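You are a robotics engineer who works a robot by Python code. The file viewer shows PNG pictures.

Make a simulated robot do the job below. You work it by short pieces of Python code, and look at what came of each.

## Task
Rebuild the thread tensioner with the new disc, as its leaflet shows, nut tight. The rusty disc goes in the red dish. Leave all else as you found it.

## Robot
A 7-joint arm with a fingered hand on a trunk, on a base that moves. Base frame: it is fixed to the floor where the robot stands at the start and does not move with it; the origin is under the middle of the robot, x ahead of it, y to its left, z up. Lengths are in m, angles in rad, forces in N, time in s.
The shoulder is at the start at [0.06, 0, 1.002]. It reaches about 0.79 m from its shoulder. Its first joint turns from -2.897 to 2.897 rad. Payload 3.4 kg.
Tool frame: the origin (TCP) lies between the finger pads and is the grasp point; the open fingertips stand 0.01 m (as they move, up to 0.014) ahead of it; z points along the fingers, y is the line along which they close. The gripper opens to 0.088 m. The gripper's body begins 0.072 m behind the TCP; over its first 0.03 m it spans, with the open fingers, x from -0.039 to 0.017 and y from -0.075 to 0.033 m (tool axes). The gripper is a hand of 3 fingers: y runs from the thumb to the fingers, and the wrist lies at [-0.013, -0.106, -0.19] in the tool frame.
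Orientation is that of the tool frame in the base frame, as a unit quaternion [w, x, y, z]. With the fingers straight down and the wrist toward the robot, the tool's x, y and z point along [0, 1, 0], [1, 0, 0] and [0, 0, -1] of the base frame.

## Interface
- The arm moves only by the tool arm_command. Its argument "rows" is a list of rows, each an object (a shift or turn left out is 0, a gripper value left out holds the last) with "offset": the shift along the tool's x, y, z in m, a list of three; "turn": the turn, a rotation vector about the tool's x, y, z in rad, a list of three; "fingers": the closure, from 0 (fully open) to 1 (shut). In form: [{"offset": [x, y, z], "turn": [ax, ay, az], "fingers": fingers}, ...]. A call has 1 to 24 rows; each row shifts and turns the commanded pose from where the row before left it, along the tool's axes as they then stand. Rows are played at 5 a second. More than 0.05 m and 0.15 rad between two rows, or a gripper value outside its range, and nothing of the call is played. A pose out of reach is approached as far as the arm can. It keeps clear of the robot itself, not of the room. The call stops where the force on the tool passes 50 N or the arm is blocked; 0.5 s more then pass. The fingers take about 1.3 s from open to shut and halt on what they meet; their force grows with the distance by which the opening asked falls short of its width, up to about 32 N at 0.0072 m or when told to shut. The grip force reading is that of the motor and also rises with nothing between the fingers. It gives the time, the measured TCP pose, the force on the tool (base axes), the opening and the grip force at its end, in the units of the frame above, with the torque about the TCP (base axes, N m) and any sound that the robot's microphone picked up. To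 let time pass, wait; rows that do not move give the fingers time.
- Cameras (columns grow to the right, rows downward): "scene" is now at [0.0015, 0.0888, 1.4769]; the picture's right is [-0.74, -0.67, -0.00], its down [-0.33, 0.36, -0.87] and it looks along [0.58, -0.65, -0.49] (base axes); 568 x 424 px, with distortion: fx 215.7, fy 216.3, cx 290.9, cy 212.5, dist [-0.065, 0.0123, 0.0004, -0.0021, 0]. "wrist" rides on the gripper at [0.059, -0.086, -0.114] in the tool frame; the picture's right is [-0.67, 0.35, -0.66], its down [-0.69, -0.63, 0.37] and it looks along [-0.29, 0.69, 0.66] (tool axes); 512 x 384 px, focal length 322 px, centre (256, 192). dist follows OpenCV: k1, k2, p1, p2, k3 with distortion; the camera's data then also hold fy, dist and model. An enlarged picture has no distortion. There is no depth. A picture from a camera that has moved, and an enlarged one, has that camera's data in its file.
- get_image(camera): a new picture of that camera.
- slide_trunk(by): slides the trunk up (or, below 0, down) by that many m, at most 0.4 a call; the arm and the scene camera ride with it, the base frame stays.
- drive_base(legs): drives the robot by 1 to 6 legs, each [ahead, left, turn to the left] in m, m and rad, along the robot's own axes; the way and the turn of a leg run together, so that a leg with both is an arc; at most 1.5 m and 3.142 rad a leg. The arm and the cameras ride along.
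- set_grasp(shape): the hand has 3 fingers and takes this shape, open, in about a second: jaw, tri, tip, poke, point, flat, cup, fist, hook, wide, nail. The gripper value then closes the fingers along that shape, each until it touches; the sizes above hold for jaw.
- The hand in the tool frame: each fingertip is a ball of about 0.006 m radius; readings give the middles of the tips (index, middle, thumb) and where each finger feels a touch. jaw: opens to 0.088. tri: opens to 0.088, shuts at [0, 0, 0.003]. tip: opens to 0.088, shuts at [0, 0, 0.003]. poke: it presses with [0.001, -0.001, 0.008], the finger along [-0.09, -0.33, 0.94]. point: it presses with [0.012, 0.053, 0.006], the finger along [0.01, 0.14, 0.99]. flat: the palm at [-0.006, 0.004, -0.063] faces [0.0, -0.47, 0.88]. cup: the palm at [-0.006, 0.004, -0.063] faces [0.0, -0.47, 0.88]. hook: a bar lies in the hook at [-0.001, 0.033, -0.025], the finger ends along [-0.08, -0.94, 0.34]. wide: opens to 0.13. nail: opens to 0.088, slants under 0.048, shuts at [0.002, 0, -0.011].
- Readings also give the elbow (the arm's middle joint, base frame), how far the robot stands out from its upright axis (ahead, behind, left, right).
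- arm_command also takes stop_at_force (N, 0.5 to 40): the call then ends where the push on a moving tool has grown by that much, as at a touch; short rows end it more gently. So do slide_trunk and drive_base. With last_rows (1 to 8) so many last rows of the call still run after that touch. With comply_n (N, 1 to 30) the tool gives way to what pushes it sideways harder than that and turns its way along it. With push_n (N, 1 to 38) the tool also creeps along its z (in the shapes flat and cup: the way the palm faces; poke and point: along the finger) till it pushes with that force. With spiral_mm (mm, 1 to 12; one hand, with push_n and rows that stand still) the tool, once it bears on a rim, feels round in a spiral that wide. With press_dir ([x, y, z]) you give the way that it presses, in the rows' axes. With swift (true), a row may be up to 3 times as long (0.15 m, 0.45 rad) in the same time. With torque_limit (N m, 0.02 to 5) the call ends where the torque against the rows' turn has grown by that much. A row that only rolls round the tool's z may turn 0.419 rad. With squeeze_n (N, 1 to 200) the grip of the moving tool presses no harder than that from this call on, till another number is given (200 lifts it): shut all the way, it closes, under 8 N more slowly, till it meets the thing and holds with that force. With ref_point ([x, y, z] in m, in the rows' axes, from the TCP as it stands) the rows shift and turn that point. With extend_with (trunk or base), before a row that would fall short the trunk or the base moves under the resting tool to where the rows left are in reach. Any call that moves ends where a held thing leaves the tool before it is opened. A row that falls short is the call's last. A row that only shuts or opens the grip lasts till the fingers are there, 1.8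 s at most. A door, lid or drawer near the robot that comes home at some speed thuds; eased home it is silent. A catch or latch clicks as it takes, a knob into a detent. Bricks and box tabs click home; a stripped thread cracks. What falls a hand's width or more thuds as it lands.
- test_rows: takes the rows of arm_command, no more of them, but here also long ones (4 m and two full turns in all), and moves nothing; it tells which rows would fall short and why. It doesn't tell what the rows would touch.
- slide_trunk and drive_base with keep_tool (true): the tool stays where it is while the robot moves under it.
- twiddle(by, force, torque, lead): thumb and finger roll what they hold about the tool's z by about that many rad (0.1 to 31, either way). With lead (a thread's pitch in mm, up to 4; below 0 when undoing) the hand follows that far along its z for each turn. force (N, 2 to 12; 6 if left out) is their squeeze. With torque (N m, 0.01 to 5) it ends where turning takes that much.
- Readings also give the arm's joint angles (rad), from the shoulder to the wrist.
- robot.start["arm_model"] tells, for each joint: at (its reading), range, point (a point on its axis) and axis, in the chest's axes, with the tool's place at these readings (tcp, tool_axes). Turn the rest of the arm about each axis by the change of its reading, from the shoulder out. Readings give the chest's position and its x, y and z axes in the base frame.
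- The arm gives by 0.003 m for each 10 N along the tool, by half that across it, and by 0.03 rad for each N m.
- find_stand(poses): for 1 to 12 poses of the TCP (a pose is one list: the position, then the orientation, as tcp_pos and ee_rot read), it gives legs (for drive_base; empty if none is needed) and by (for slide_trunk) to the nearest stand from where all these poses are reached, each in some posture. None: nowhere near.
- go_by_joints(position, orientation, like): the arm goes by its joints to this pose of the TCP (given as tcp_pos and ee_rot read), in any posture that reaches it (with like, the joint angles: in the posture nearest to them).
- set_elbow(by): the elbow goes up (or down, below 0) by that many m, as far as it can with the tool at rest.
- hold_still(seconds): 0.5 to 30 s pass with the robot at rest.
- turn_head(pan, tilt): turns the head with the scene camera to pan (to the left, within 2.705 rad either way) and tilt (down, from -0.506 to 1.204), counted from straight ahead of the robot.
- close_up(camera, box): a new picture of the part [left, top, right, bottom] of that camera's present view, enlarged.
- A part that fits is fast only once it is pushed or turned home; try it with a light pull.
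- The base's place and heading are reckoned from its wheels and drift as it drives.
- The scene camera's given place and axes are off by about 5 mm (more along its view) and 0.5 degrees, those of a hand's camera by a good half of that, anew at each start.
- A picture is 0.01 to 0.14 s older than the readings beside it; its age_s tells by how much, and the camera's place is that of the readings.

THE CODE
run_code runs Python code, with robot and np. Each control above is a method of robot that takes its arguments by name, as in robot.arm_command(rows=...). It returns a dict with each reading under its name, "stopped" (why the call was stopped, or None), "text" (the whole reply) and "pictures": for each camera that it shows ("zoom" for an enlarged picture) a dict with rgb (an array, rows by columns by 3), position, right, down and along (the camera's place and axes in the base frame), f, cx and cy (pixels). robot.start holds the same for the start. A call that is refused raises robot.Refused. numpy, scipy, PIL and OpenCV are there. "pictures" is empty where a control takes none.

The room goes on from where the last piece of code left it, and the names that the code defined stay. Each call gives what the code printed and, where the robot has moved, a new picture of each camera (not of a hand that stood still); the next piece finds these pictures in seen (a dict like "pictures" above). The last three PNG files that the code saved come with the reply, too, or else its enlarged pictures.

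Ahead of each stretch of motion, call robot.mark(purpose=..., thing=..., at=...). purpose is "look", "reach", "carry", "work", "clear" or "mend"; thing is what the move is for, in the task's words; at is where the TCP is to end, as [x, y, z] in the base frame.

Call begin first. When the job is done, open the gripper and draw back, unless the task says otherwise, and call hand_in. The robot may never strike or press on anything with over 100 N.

Request:
begin()

```text
The code runs in /workdir/runs/start0.
clock: 0.0
tcp_pos: [0.2463, -0.2254, 1.0912]
ee_rot: [0.001, 0.707, 0.707, 0.0]
force: [-0.4, 0.0, 0.8]
moment: [-0.01, 0.03, -0.01]
gripper_width: 0.0875
grip_force: 0.2
shape: jaw
fingertips: [[0.005, 0.0488, 0.0023], [-0.0089, 0.0503, 0.0028], [0.0001, -0.0503, 0.0015]]
joint angles: [0.656, -0.407, -0.431, 1.963, 0.417, 1.251, -1.154]
elbow: [-0.0074, 0.0342, 1.2519]
trunk travel left (down, up): [-0.475, 0.115]
robot x, y, heading: [0.0012, -0.0014, -0.001]
stands out: [0.31, 0.245, 0.237, 0.285]
chest position: [-0.0017, 0.0002, 1.0017]
chest axes: [[1.0, 0.0, 0.0009], [0.0, 1.0, -0.0003], [-0.0009, 0.0003, 1.0]]
head pan, tilt: [-0.836, 0.511]
at 0 s; pictures: scene, wrist
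```

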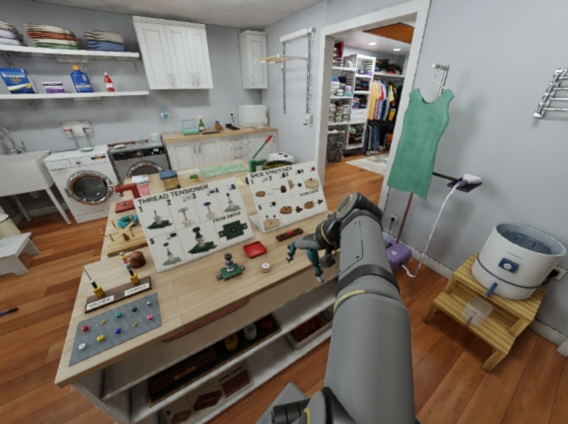

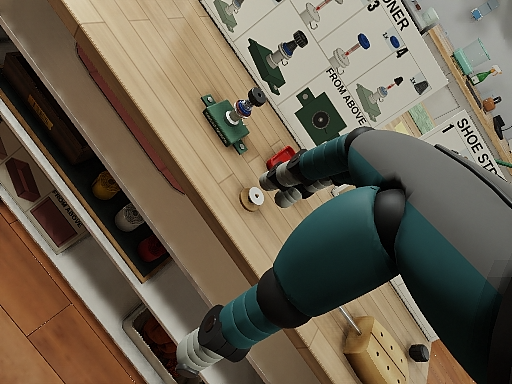

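```python
from PIL import Image
import json
def save(p,name,scale=1):
    im=Image.fromarray(p['rgb'])
    if scale!=1: im=im.resize((int(im.width*scale),int(im.height*scale)),Image.LANCZOS)
    im.save(name)
print(robot.start.keys())
print(robot.start['arm_model'])
r=robot.close_up(camera='scene',box=[130,175,260,275]); z1=r['pictures']['zoom']; save(z1,'a.png',1.5)
print(r['text']); print({k:v for k,v in z1.items() if k!='rgb'}, z1['rgb'].shape)
r=robot.close_up(camera='scene',box=[205,225,295,295]); z2=r['pictures']['zoom']; save(z2,'b.png',1.5)
r=robot.close_up(camera='wrist',box=[190,70,310,220]); z3=r['pictures']['zoom']; save(z3,'c.png',1.5)
```

```text
dict_keys(['stopped', 'text', 'clock', 'tcp_pos', 'ee_rot', 'force', 'moment', 'gripper_width', 'grip_force', 'shape', 'fingertips', 'joint angles', 'elbow', 'trunk travel left (down, up)', 'robot x, y, heading', 'stands out', 'chest position', 'chest axes', 'head pan, tilt', 'pictures', 'arm_model'])
{'at': [0.65624, -0.40631, -0.43127, 1.9635, 0.41661, 1.25158, -1.15454], 'range': [[-2.86234, 2.86234], [-1.46608, 2.05949], [-2.56563, 2.56563], [0.03491, 2.56563], [-2.86234, 2.86234], [-2.00713, 2.00713], [-3.00197, 3.00197]], 'point': [[0.0608, -0.0003, -0.1532], [0.0609, -0.0003, 0.0003], [0.0365, 0.0185, 0.0721], [-0.0065, 0.0336, 0.2518], [0.0381, -0.0561, 0.2836], [0.1427, -0.2396, 0.2793], [0.1848, -0.2396, 0.2233]], 'axis': [[-0.0009, 0.0003, -1.0], [0.6102, 0.7923, -0.0003], [-0.3123, 0.2409, 0.9189], [0.8586, 0.4854, 0.1646], [0.495, -0.8687, -0.0204], [0.7314, 0.4039, 0.5495], [0.6008, -0.0001, -0.7994]], 'slides': [False, False, False, False, False, False, False], 'tcp': [0.2484, -0.2269, 0.0893], 'tool_axes': [[0.0005, 1.0, 0.0002], [1.0, -0.0005, -0.0013], [-0.0013, 0.0003, -1.0]]}
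4.08 times; it has an f, cx and cy of its own
{'position': array([0.0015, 0.0888, 1.4769]), 'right': array([-7.424e-01, -6.700e-01, -5.000e-04]), 'down': array([-0.3267,  0.3626, -0.8728]), 'along': array([ 0.5849, -0.6478, -0.488 ]), 'f': 880.2, 'cx': 686.8, 'cy': 157.8, 'age_s': 0.083} (421, 568, 3)
at 0 s; pictures: a.png, b.png, c.png
```

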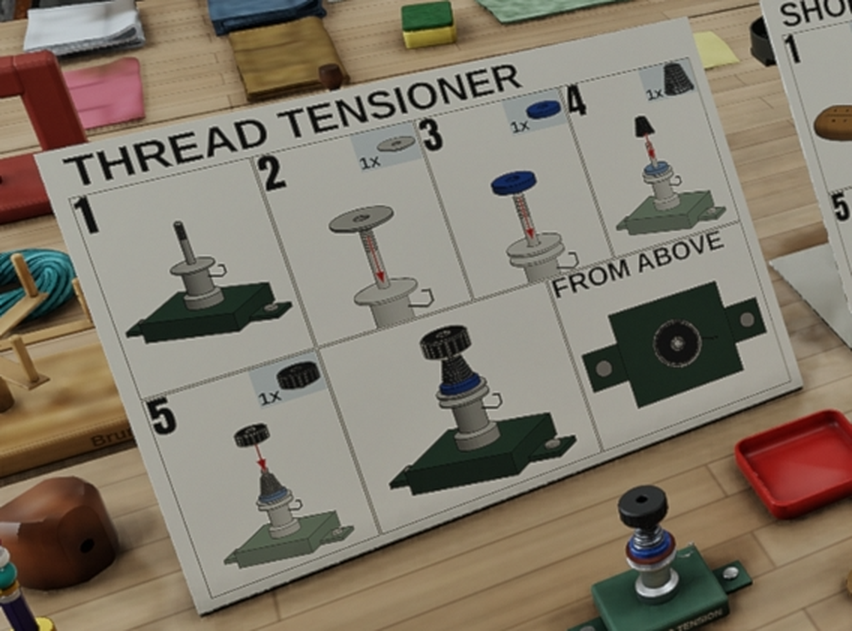

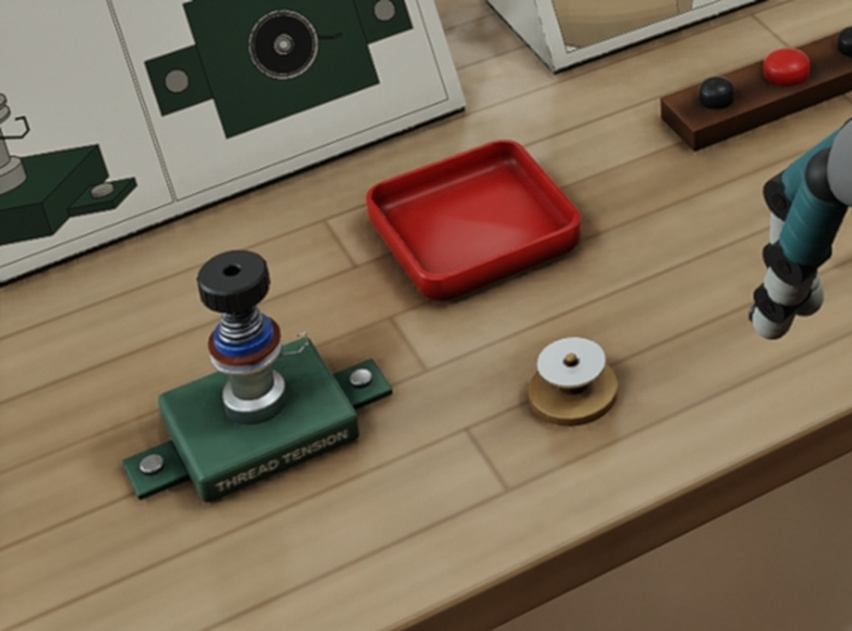

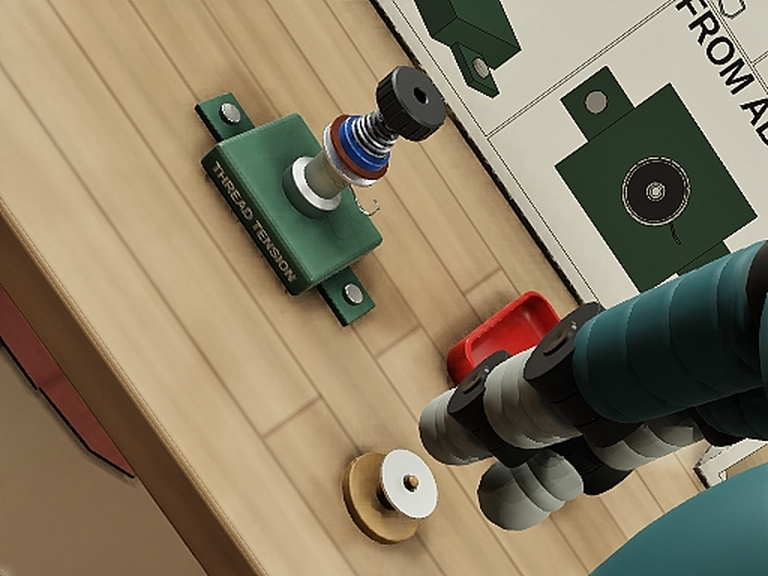

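```python
r=robot.close_up(camera='wrist',box=[205,75,290,139]); z4=r['pictures']['zoom']; save(z4,'a.png',2)
print({k:v for k,v in z4.items() if k!='rgb'}, z4['rgb'].shape)
r=robot.close_up(camera='wrist',box=[215,170,300,234]); z5=r['pictures']['zoom']; save(z5,'b.png',2)
r=robot.close_up(camera='wrist',box=[220,0,440,150]); z6=r['pictures']['zoom']; save(z6,'c.png',2)
```

```text
{'position': array([ 0.1607, -0.1671,  1.2074]), 'right': array([ 0.3475, -0.6706,  0.6554]), 'down': array([-0.63  , -0.6847, -0.3665]), 'along': array([ 0.6945, -0.2855, -0.6604]), 'f': 1931.3, 'cx': 307.0, 'cy': 702.0, 'age_s': 0.093} (384, 512, 3)
at 0 s; pictures: a.png, b.png, c.png
```

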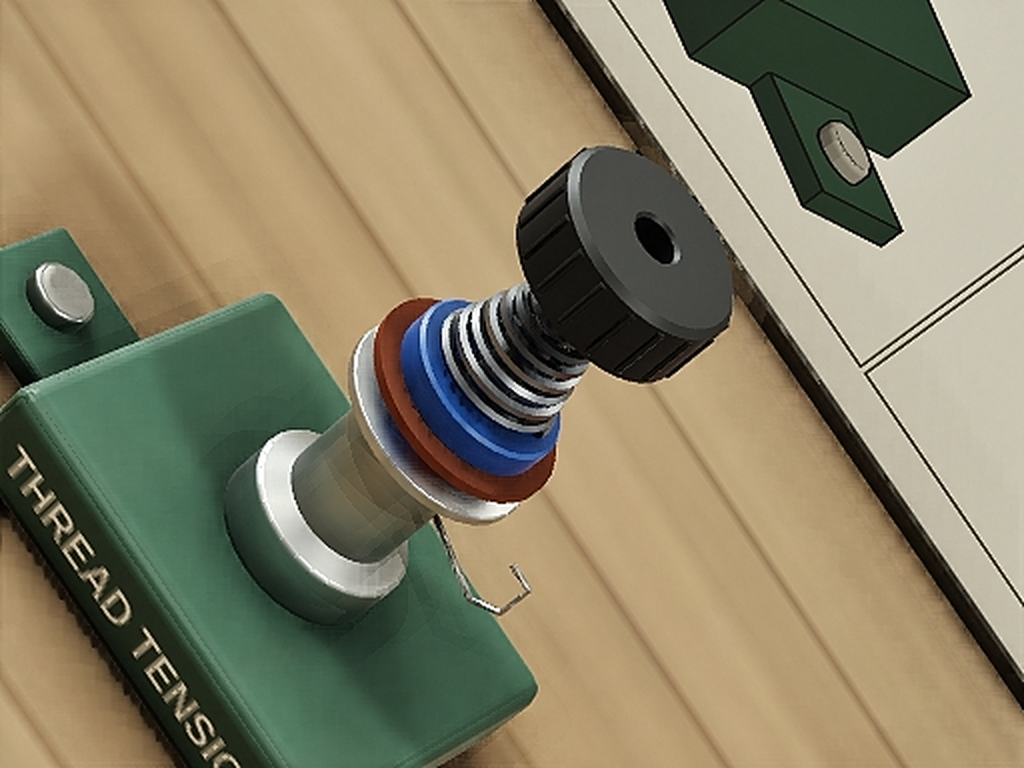

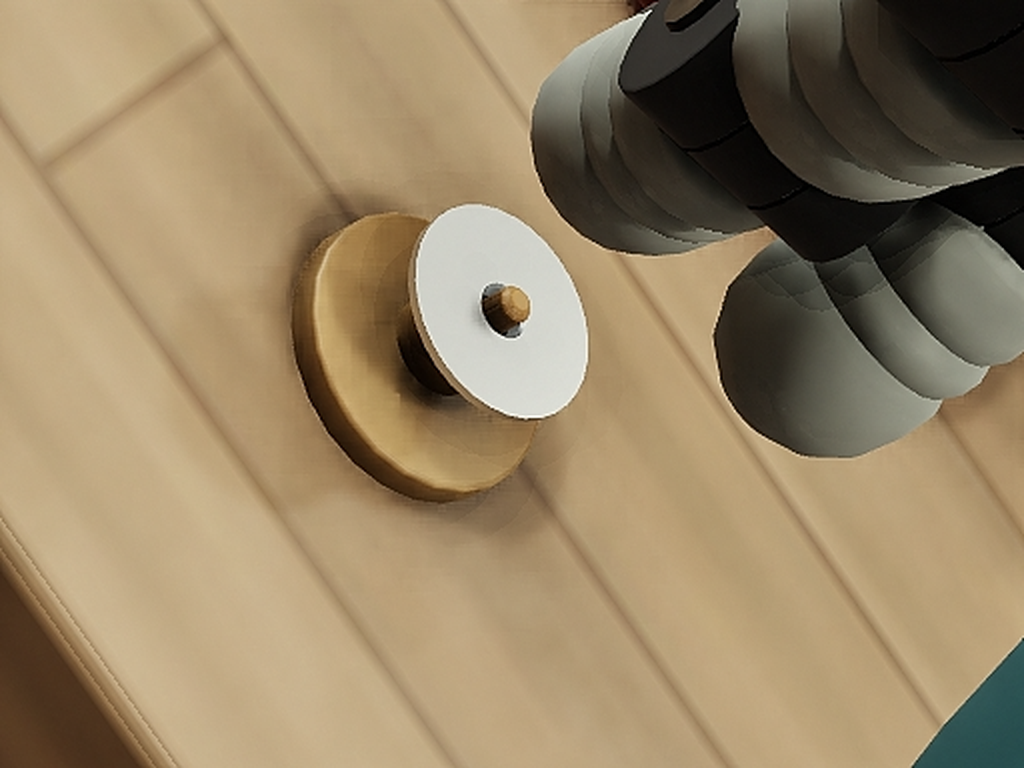

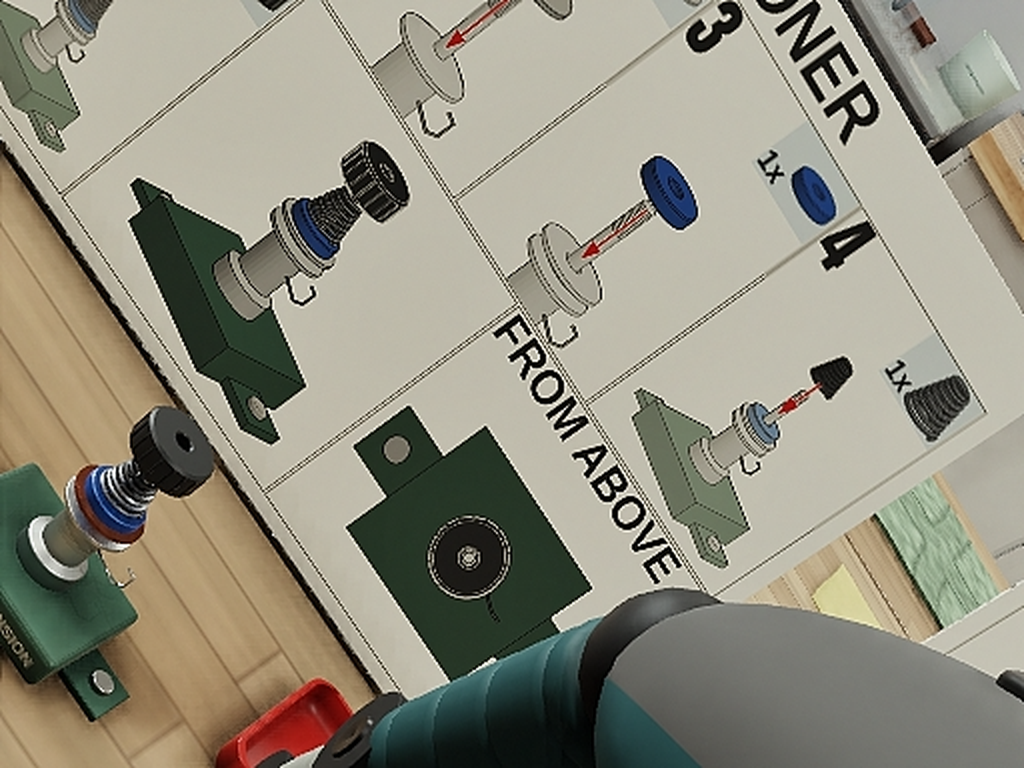

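```python
def ray(p,u,v,s=1):
    u=(u+0.5)/s-0.5; v=(v+0.5)/s-0.5
    d=np.array(p['along'])+np.array(p['right'])*(u-p['cx'])/p['f']+np.array(p['down'])*(v-p['cy'])/p['f']
    return np.array(p['position'],float),d/np.linalg.norm(d)
def tri(*rays):
    A=np.zeros((3,3));b=np.zeros(3)
    for o,d in rays:
        M=np.eye(3)-np.outer(d,d);A+=M;b+=M@o
    x=np.linalg.solve(A,b)
    return x,[float(np.linalg.norm(np.cross(x-o,d))) for o,d in rays]
def onz(r,z):
    o,d=r; return o+d*(z-o[2])/d[2]
def proj(p,X,s=1):
    d=np.array(X)-p['position']; zz=d@p['along']
    return np.array([(p['cx']+p['f']*(d@p['right'])/zz+0.5)*s-0.5,(p['cy']+p['f']*(d@p['down'])/zz+0.5)*s-0.5])
np.set_printoptions(precision=4,suppress=True)
print('nut',tri(ray(z2,232,270,1.5),ray(z4,658,238,2)))
print('peg',tri(ray(z2,571,358,1.5),ray(z5,515,303,2)))
print('screwL',tri(ray(z2,152,463,1.5),ray(z4,64,293,2)))
print('screwR',tri(ray(z2,360,376,1.5),ray(z3,353,293,1.5)))
print('boxcorner',tri(ray(z2,309,340,1.5),ray(z4,535,692,2)))
print('plank',tri(ray(z2,470,430,1.5),ray(z5,223,41,2)))
print('plank',tri(ray(z2,507,488,1.5),ray(z5,47,168,2)))
r=robot.close_up(camera='scene',box=[212,243,248,283]); z7=r['pictures']['zoom']; save(z7,'a.png',2)
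print({k:v for k,v in z7.items() if k!='rgb'}, z7['rgb'].shape)
r=robot.close_up(camera='scene',box=[140,190,200,240]); z8=r['pictures']['zoom']; save(z8,'b.png',2)
r=robot.close_up(camera='scene',box=[60,160,360,400]); z9=r['pictures']['zoom']; save(z9,'c.png',2)
```

```text
nut (array([ 0.5845, -0.2095,  0.9514]), [0.002693654730317938, 0.002693654730318168])
peg (array([ 0.4915, -0.3094,  0.8931]), [0.001942640501647092, 0.0019426405016471045])
screwL (array([ 0.5955, -0.1643,  0.8691]), [0.0024317434965135886, 0.002431743496513482])
screwR (array([ 0.5687, -0.2522,  0.8727]), [0.0028764480311187744, 0.0028764480311190533])
boxcorner (array([ 0.5985, -0.2472,  0.8796]), [0.002302255769238099, 0.002302255769238052])
plank (array([ 0.5088, -0.2654,  0.8721]), [0.001741018584204501, 0.001741018584204431])
plank (array([ 0.4742, -0.2565,  0.8692]), [0.0015167369030416225, 0.0015167369030414026])
{'position': array([0.0015, 0.0888, 1.4769]), 'right': array([-0.7424, -0.67  , -0.0005]), 'down': array([-0.3267,  0.3626, -0.8728]), 'along': array([ 0.5849, -0.6478, -0.488 ]), 'f': 2230.4, 'cx': 918.9, 'cy': -315.3, 'age_s': 0.083} (421, 568, 3)
at 0 s; pictures: a.png, b.png, c.png
```

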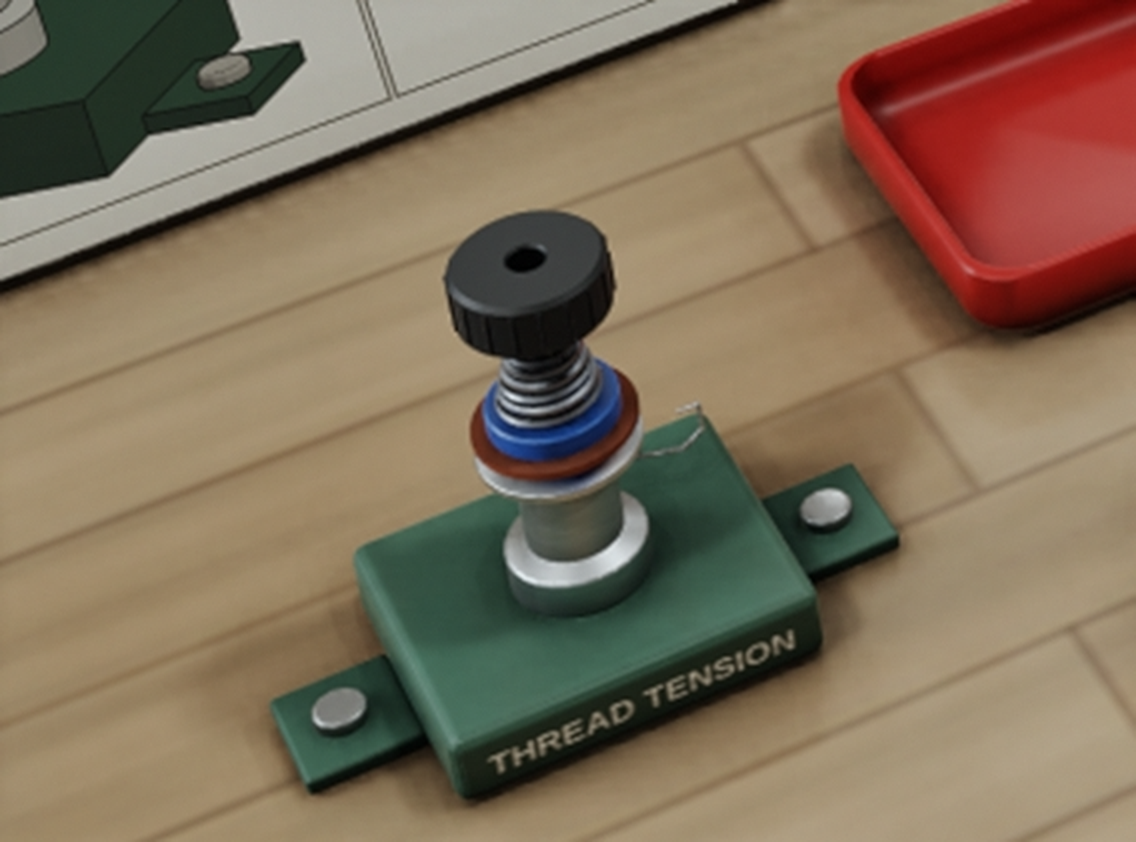

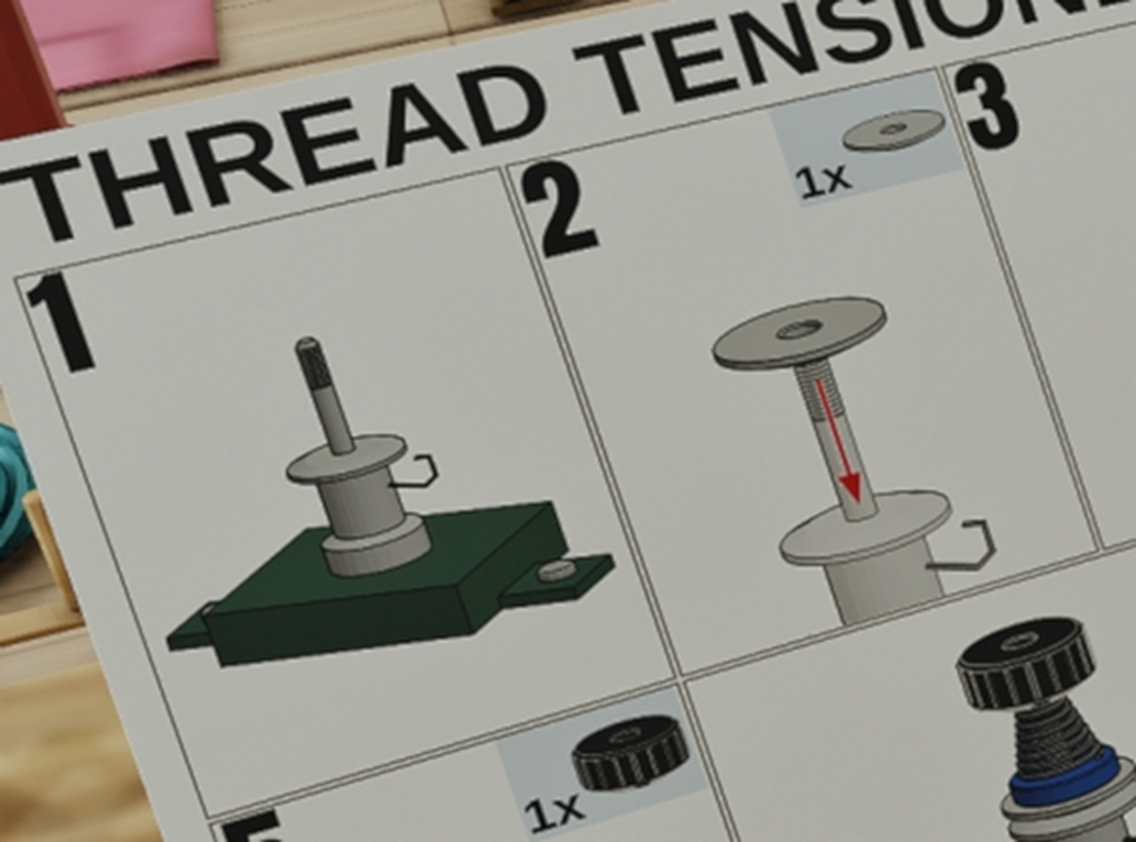

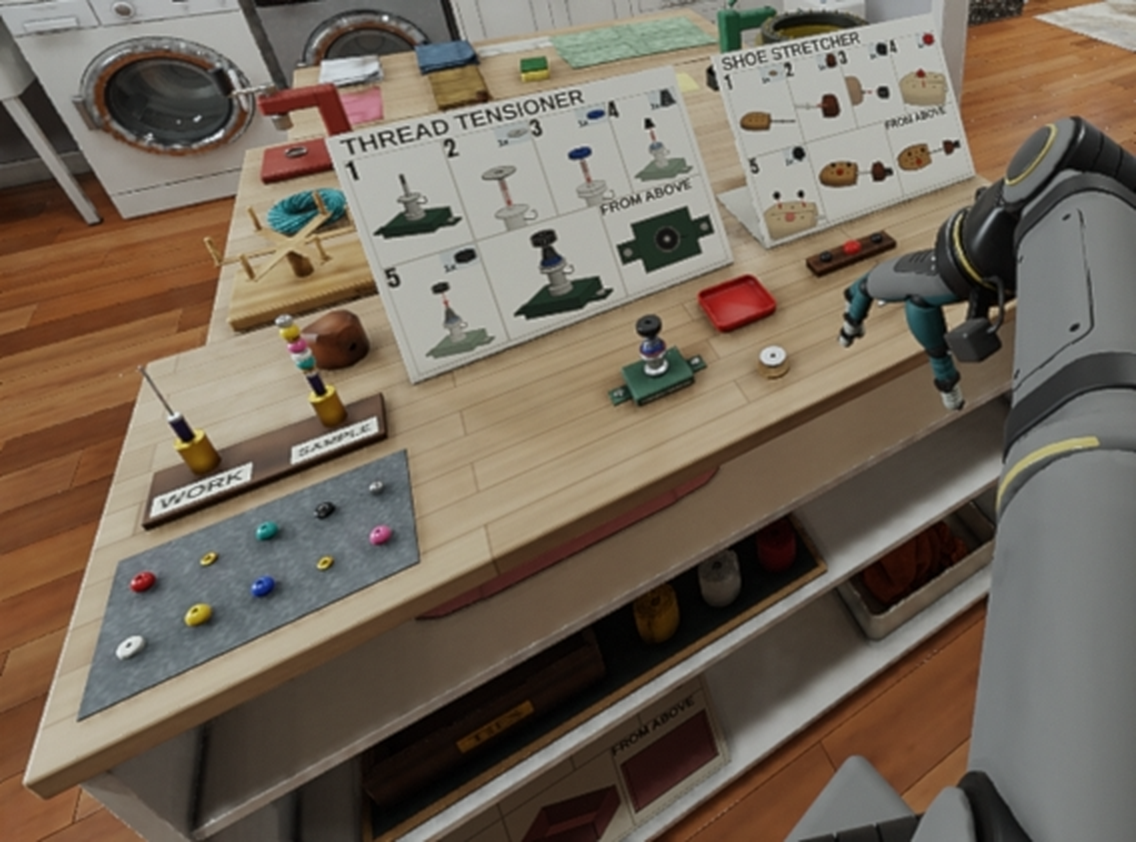

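```python
import cv2
from scipy.spatial.transform import Rotation as Rot
from scipy.optimize import least_squares
def circ(c,r,n=90,nrm=None):
    t=np.linspace(0,2*np.pi,n,endpoint=False)
    P=np.stack([r*np.cos(t),r*np.sin(t),0*t],1)
    if nrm is not None:
        nrm=np.array(nrm)/np.linalg.norm(nrm); P=Rot.align_vectors([nrm],[[0,0,1]])[0].apply(P)
    return P+np.array(c)
def projN(p,X,s=1):
    d=np.atleast_2d(X)-p['position']; zz=d@p['along']
    return np.stack([(p['cx']+p['f']*(d@p['right'])/zz+0.5)*s-0.5,(p['cy']+p['f']*(d@p['down'])/zz+0.5)*s-0.5],1)
def overlay(p,circles,name,s=2,pts=()):
    im=np.array(Image.fromarray(p['rgb']).resize((int(p['rgb'].shape[1]*s),int(p['rgb'].shape[0]*s)),Image.LANCZOS))
    for c in circles:
        uv=projN(p,circ(c[0],c[1],60),s)
        for u,v in uv: cv2.circle(im,(int(round(u)),int(round(v))),1,c[2] if len(c)>2 else (255,0,255),-1)
    for X in pts:
        u,v=projN(p,X,s)[0]; cv2.drawMarker(im,(int(round(u)),int(round(v))),(0,255,0),cv2.MARKER_CROSS,12,1)
    Image.fromarray(im).save(name)
ax=onz(ray(z4,658,238,2),0.9514); print(ax)
def fitzr(p,pts,axy,s=2,z0=0.93,r0=0.012):
    rs=[ray(p,u,v,s) for u,v in pts]
    f=lambda x:[np.linalg.norm(onz(r,x[0])[:2]-axy[:2])-x[1] for r in rs]
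    o=least_squares(f,[z0,r0]); return o.x,np.abs(o.fun).max()
print('nut top edge',fitzr(z4,[(590,148),(567,190),(590,265),(640,320),(690,341),(733,290)],ax))
print('nut bottom',fitzr(z4,[(517,230),(530,290),(580,355),(640,382)],ax))
print('rust',fitzr(z4,[(420,298),(375,350),(400,420),(460,485),(510,502),(555,460)],ax,z0=.91))
print('lower',fitzr(z4,[(350,375),(375,440),(430,502),(480,523)],ax,z0=.91))
print('blue bottom',fitzr(z4,[(401,355),(420,410),(465,460),(505,475)],ax,z0=.91))
print('blue top',fitzr(z4,[(450,300),(418,345),(440,400),(480,443),(520,455),(558,425)],ax,z0=.91))
print('spring base',fitzr(z4,[(443,335),(460,390),(500,428),(535,436)],ax,z0=.91))
print('hole',fitzr(z4,[(645,212),(634,228),(645,255),(668,265),(682,248),(670,221)],ax,z0=.95,r0=.003))
pg=onz(ray(z5,515,303,2),0.8931)
print('new disc',fitzr(z5,[(470,204),(415,265),(450,365),(530,419),(589,350),(550,250)],pg,z0=.89))
print('new hole',fitzr(z5,[(493,283),(483,300),(495,328),(512,337)],pg,z0=.89,r0=.003))
print('stand',fitzr(z5,[(293,320),(320,410),(380,475),(440,501)],pg,z0=.87,r0=.02))
zt=0.866
for n,(u,v) in dict(d1=(367,195),d2=(510,140),d3=(581,215),d4=(432,285)).items(): print(n,onz(ray(z2,u,v,1.5),zt+0.012))
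for n,(u,v) in dict(e1=(30,785),e2=(920,355),lf1=(415,382),lf2=(733,265),mat=(420,562),mat2=(408,450)).items(): print(n,onz(ray(z9,u,v,2),zt))
print('leaf top', tri(ray(z1,688,17,1.5), ray(robot.start['pictures']['wrist'],447,90)))
```

```text
[ 0.5802 -0.2078  0.9514]
nut top edge (array([0.95  , 0.0137]), np.float64(0.0002683231062688921))
nut bottom (array([0.9401, 0.0131]), np.float64(3.979648237732725e-05))
rust (array([0.9145, 0.0149]), np.float64(0.00023030429239028274))
lower (array([0.9101, 0.0155]), np.float64(0.0002065261316003264))
blue bottom (array([0.9158, 0.0118]), np.float64(0.00015038641521641742))
blue top (array([0.9191, 0.0114]), np.float64(0.000728876650151665))
spring base (array([0.8863, 0.0448]), np.float64(0.0041800402371494835))
hole (array([0.9514, 0.0042]), np.float64(0.0005983565063037988))
new disc (array([0.8909, 0.0141]), np.float64(0.00040540989703897155))
new hole (array([0.8911, 0.0036]), np.float64(0.0001519037386051728))
stand (array([0.8735, 0.019 ]), np.float64(0.00037997325748768615))
d1 [ 0.6685 -0.3315  0.878 ]
d2 [ 0.6504 -0.4092  0.878 ]
d3 [ 0.5775 -0.3924  0.878 ]
d4 [ 0.5911 -0.3108  0.878 ]
e1 [0.5832 0.3111 0.866 ]
e2 [ 0.3812 -0.451   0.866 ]
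lf1 [ 0.7966 -0.0153  0.866 ]
lf2 [ 0.7007 -0.4169  0.866 ]
mat [0.5547 0.0651 0.866 ]
mat2 [0.6967 0.0266 0.866 ]
leaf top (array([ 0.8978, -0.4832,  1.1057]), [0.004219468513748331, 0.004219468513748355])
at 0 s; pictures: none, as the robot has not moved
```

```python
R0=np.array([[0,1,0],[1,0,0],[0,0,-1.]])
last=robot.start
log=[]
def Rof(r):
    q=r['ee_rot']; return Rot.from_quat([q[1],q[2],q[3],q[0]]).as_matrix()
def show(r):
    for k in ['stopped','clock','tcp_pos','ee_rot','force','moment','gripper_width','grip_force','fingertips']:
        print(k,':',r.get(k))
    for k in r:
        if k not in robot.start and k not in('pictures',): print(k,':',r[k])
def upd(r,quiet=False):
    global last
    last=r; log.append({k:v for k,v in r.items() if k!='pictures'})
    if not quiet: print(r['text'])
    return r
def rows_path(pts,f0=None,f1=None,step=0.03,ease=True,R=R0):
    # pts: base-frame polyline starting at the present pose; rounded corners, eased speed
    P=np.array(pts,float)
    seg=np.linalg.norm(np.diff(P,axis=0),axis=1); S=np.r_[0,np.cumsum(seg)]; L=S[-1]
    n=int(min(24,max(1,np.ceil(L/step*(1.3 if ease else 1)))))
    t=np.arange(n+1)/n
    s=(0.4*t+0.6*(3*t**2-2*t**3)) if ease else t
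    Q=np.stack([np.interp(s*L,S,P[:,i]) for i in range(3)],1)
    rows=[]
    for i in range(n):
        row={'offset':(R.T@(Q[i+1]-Q[i])).tolist()}
        if f1 is not None: row['fingers']=float(f1 if f0 is None else f0+(f1-f0)*min(1,(i+1)/max(1,n-1)))
        rows.append(row)
    return rows
hover=[0.582,-0.208,0.985]
robot.mark(purpose='reach',thing='nut',at=hover)
upd(robot.set_grasp(shape='tip'))
p0=np.array(last['tcp_pos'])
rows=rows_path([p0,[0.42,-0.217,1.07],[0.53,-0.211,1.025],hover],0,0.45,step=0.035)
print(len(rows)); print(robot.test_rows(rows=rows)['text'])
```

```text
clock: 0.9
tcp_pos: [0.2465, -0.2254, 1.091]
ee_rot: [0.001, 0.707, 0.707, 0.001]
force: [-0.2, 1.2, -0.4]
moment: [0.03, -0.04, 0.04]
gripper_width: 0.0881
grip_force: 0.1
shape: tip
fingertips: [[-0.0002, 0.0486, 0.0025], [-0.0079, -0.0026, -0.0345], [0.0001, -0.0503, 0.0015]]
joint angles: [0.656, -0.407, -0.431, 1.965, 0.417, 1.25, -1.155]
elbow: [-0.0074, 0.0342, 1.2519]
trunk travel left (down, up): [-0.475, 0.115]
robot x, y, heading: [0.0012, -0.0014, -0.001]
stands out: [0.303, 0.245, 0.237, 0.285]
chest position: [-0.0017, 0.0002, 1.0017]
chest axes: [[1.0, 0.0, 0.0009], [0.0, 1.0, -0.0003], [-0.0009, 0.0003, 1.0]]
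head pan, tilt: [-0.836, 0.511]
14
every row is in reach
fingertips at the last pose, as now bent (base frame): [[0.632, -0.209, 0.983], [0.58, -0.217, 1.02], [0.533, -0.209, 0.984]]
at 1 s; pictures: scene, wrist
```

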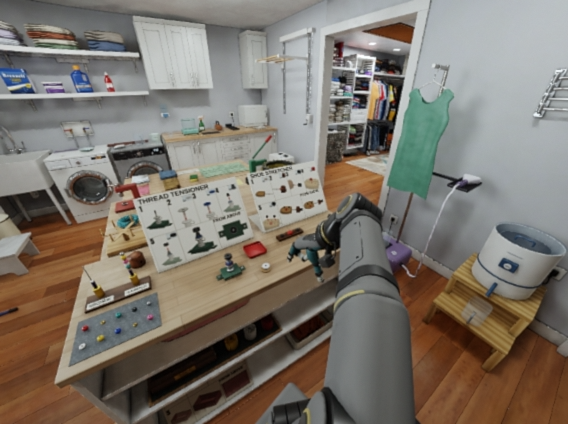

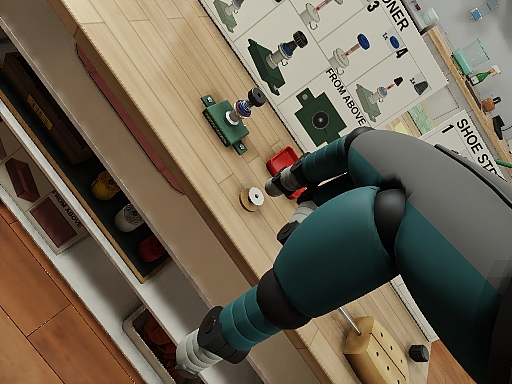

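```python
shots={}
def snap(name,box=None,cam='wrist',fn=None,s=2):
    r=robot.close_up(camera=cam,box=box) if box is not None else robot.get_image(camera=cam)
    p=dict(r['pictures']['zoom' if box is not None else cam])
    p['tcp']=np.array(last['tcp_pos']);p['R']=Rof(last);p['tips']=np.array(last['fingertips'])
    shots[name]=p
    if fn: save(p,fn,s)
    return p
snap('s0'); snap('s0_ten',[190,70,310,160]); snap('s0_idx',[250,150,335,214]); snap('s0_th',[160,310,245,374]); snap('s0_disc',[215,170,300,234])
upd(robot.arm_command(rows=rows))
snap('h0',fn='a.png')
```

```text
clock: 4.3
tcp_pos: [0.5819, -0.2097, 0.9849]
ee_rot: [0.001, 0.707, 0.707, 0.0]
force: [0.6, 0.3, 0.8]
moment: [0.0, 0.01, 0.03]
gripper_width: 0.0475
grip_force: 0.1
shape: tip
fingertips: [[-0.0003, 0.0303, 0.0022], [-0.0074, -0.0032, -0.0399], [-0.0001, -0.031, 0.0017]]
joint angles: [0.382, 0.536, -0.159, 1.258, 0.515, 0.827, -0.745]
elbow: [0.2093, -0.0672, 1.2094]
joints allow a turn about the tool's z of: [1.745, -0.698]
trunk travel left (down, up): [-0.475, 0.115]
robot x, y, heading: [0.0012, -0.0014, -0.001]
stands out: [0.629, 0.245, 0.237, 0.275]
chest position: [-0.0006, -0.0002, 1.003]
chest axes: [[1.0, 0.0, 0.0002], [0.0, 1.0, -0.0002], [-0.0002, 0.0002, 1.0]]
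head pan, tilt: [-0.836, 0.511]
at 4 s; pictures: scene, wrist, a.png
```

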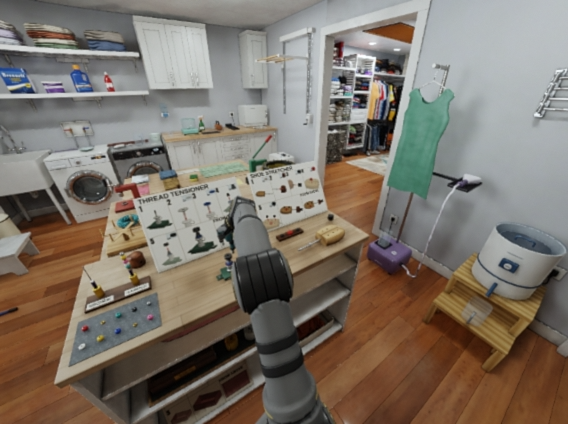

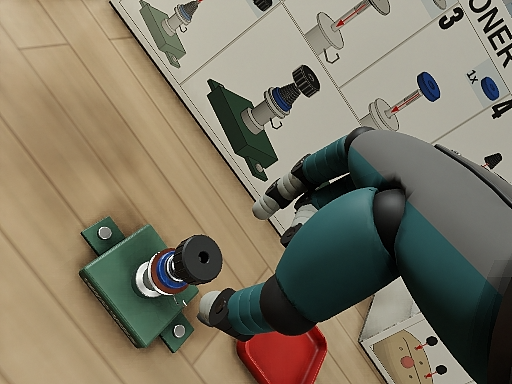

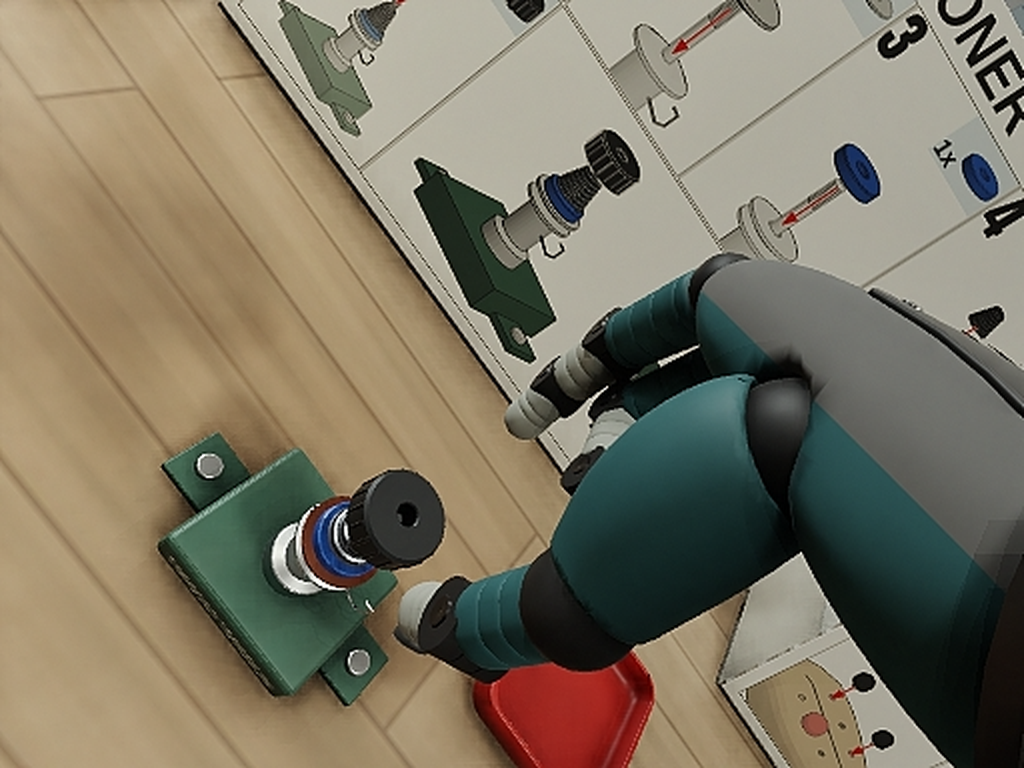

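```python
snap('h0_ten',[142,222,228,286+14],fn='a.png')
snap('h0_idx',[230,170,315,234],fn='b.png')
snap('h0_th',[160,275,245,339],fn='c.png')
snap('h0_scr',[70,205,155,269]); snap('h0_leaf',[190,50,340,190])
```

```text
at 4 s; pictures: a.png, b.png, c.png
```

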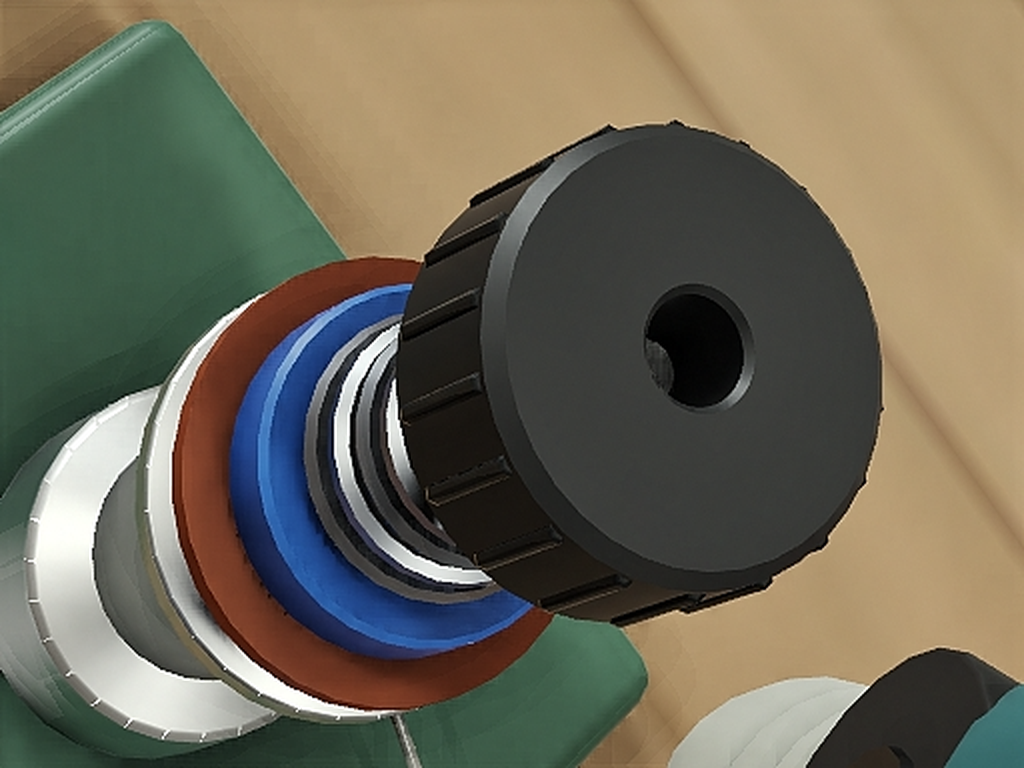

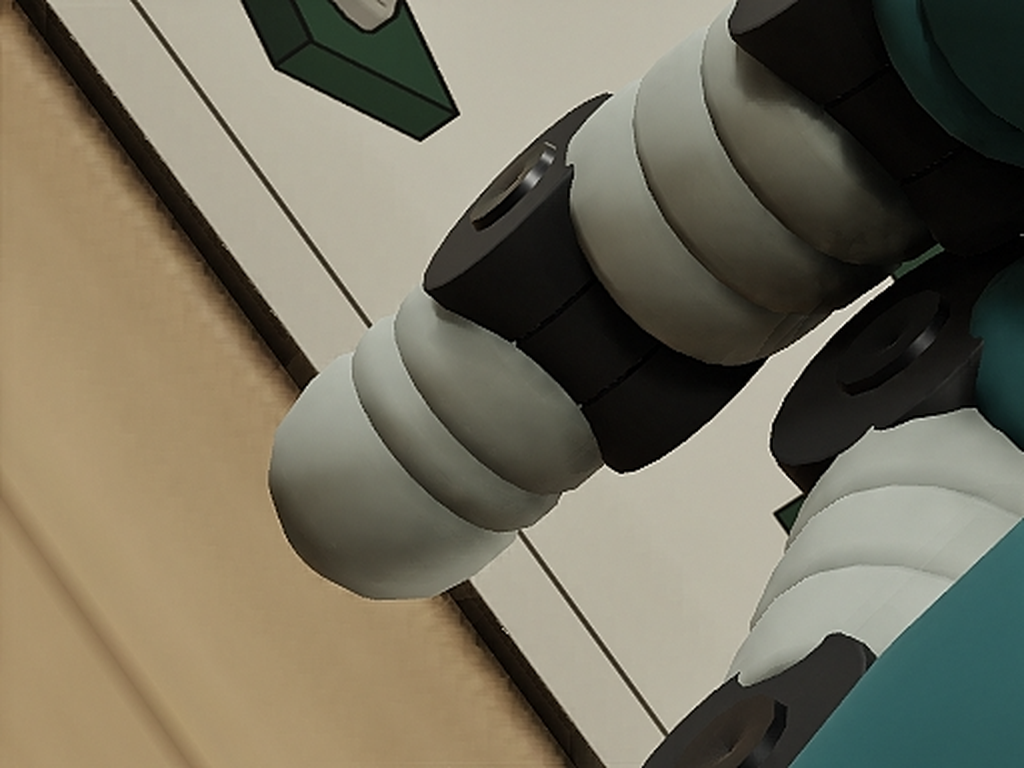

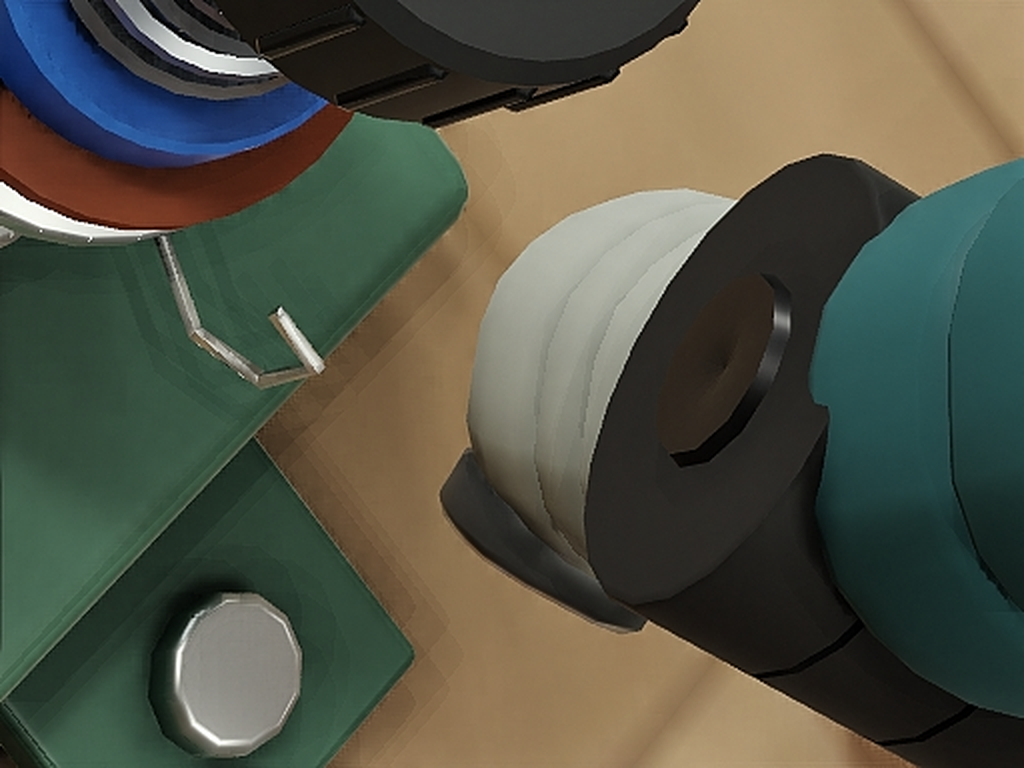

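```python
def ball_overlay(p,name,s=2,radii=(0.0057,0.0057,0.007)):
    cs=[]
    im=np.array(Image.fromarray(p['rgb']).resize((p['rgb'].shape[1]*s,p['rgb'].shape[0]*s),Image.LANCZOS))
    for t,rr in zip(p['tips'],radii):
        X=p['tcp']+p['R']@t
        for u,v in projN(p,circ(X,rr,60,nrm=X-p['position']),s): cv2.circle(im,(int(u),int(v)),2,(255,0,255),-1)
    return im
ims=[ball_overlay(shots[k],None) for k in ['s0_idx','s0_th','h0_idx','h0_th']]
Image.fromarray(np.vstack([np.hstack(ims[:2]),np.hstack(ims[2:])])).resize((1536,1152),Image.LANCZOS).save('a.png')
for k in ['s0','h0']:
    p=shots[k]; print(p['R'].T@(p['position']-p['tcp']), p['R'].T@p['right'],p['R'].T@p['along'],p['f'],p['cx'],p['cy'])
print(tri(ray(z4,658,238,2),ray(shots['h0_ten'],698,347,2)))
print(tri(ray(z3,353,293,1.5),ray(shots['h0_th'],238,668,2)))
save(shots['h0_leaf'],'b.png',2); save(shots['h0_scr'],'c.png',2)
```

```text
[ 0.0584 -0.0854 -0.1164] [-0.6705  0.3487 -0.6549] [-0.2858  0.6933  0.6616] 321.9 256.0 192.0
[ 0.0593 -0.0855 -0.1148] [-0.6707  0.3499 -0.6541] [-0.2849  0.6927  0.6627] 321.9 256.0 192.0
(array([ 0.5896, -0.2084,  0.9454]), [0.00035153850826372265, 0.00035153850826371636])
(array([ 0.5794, -0.2536,  0.8604]), [0.00012944726939859407, 0.00012944726939848088])
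at 4 s; pictures: a.png, b.png, c.png
```

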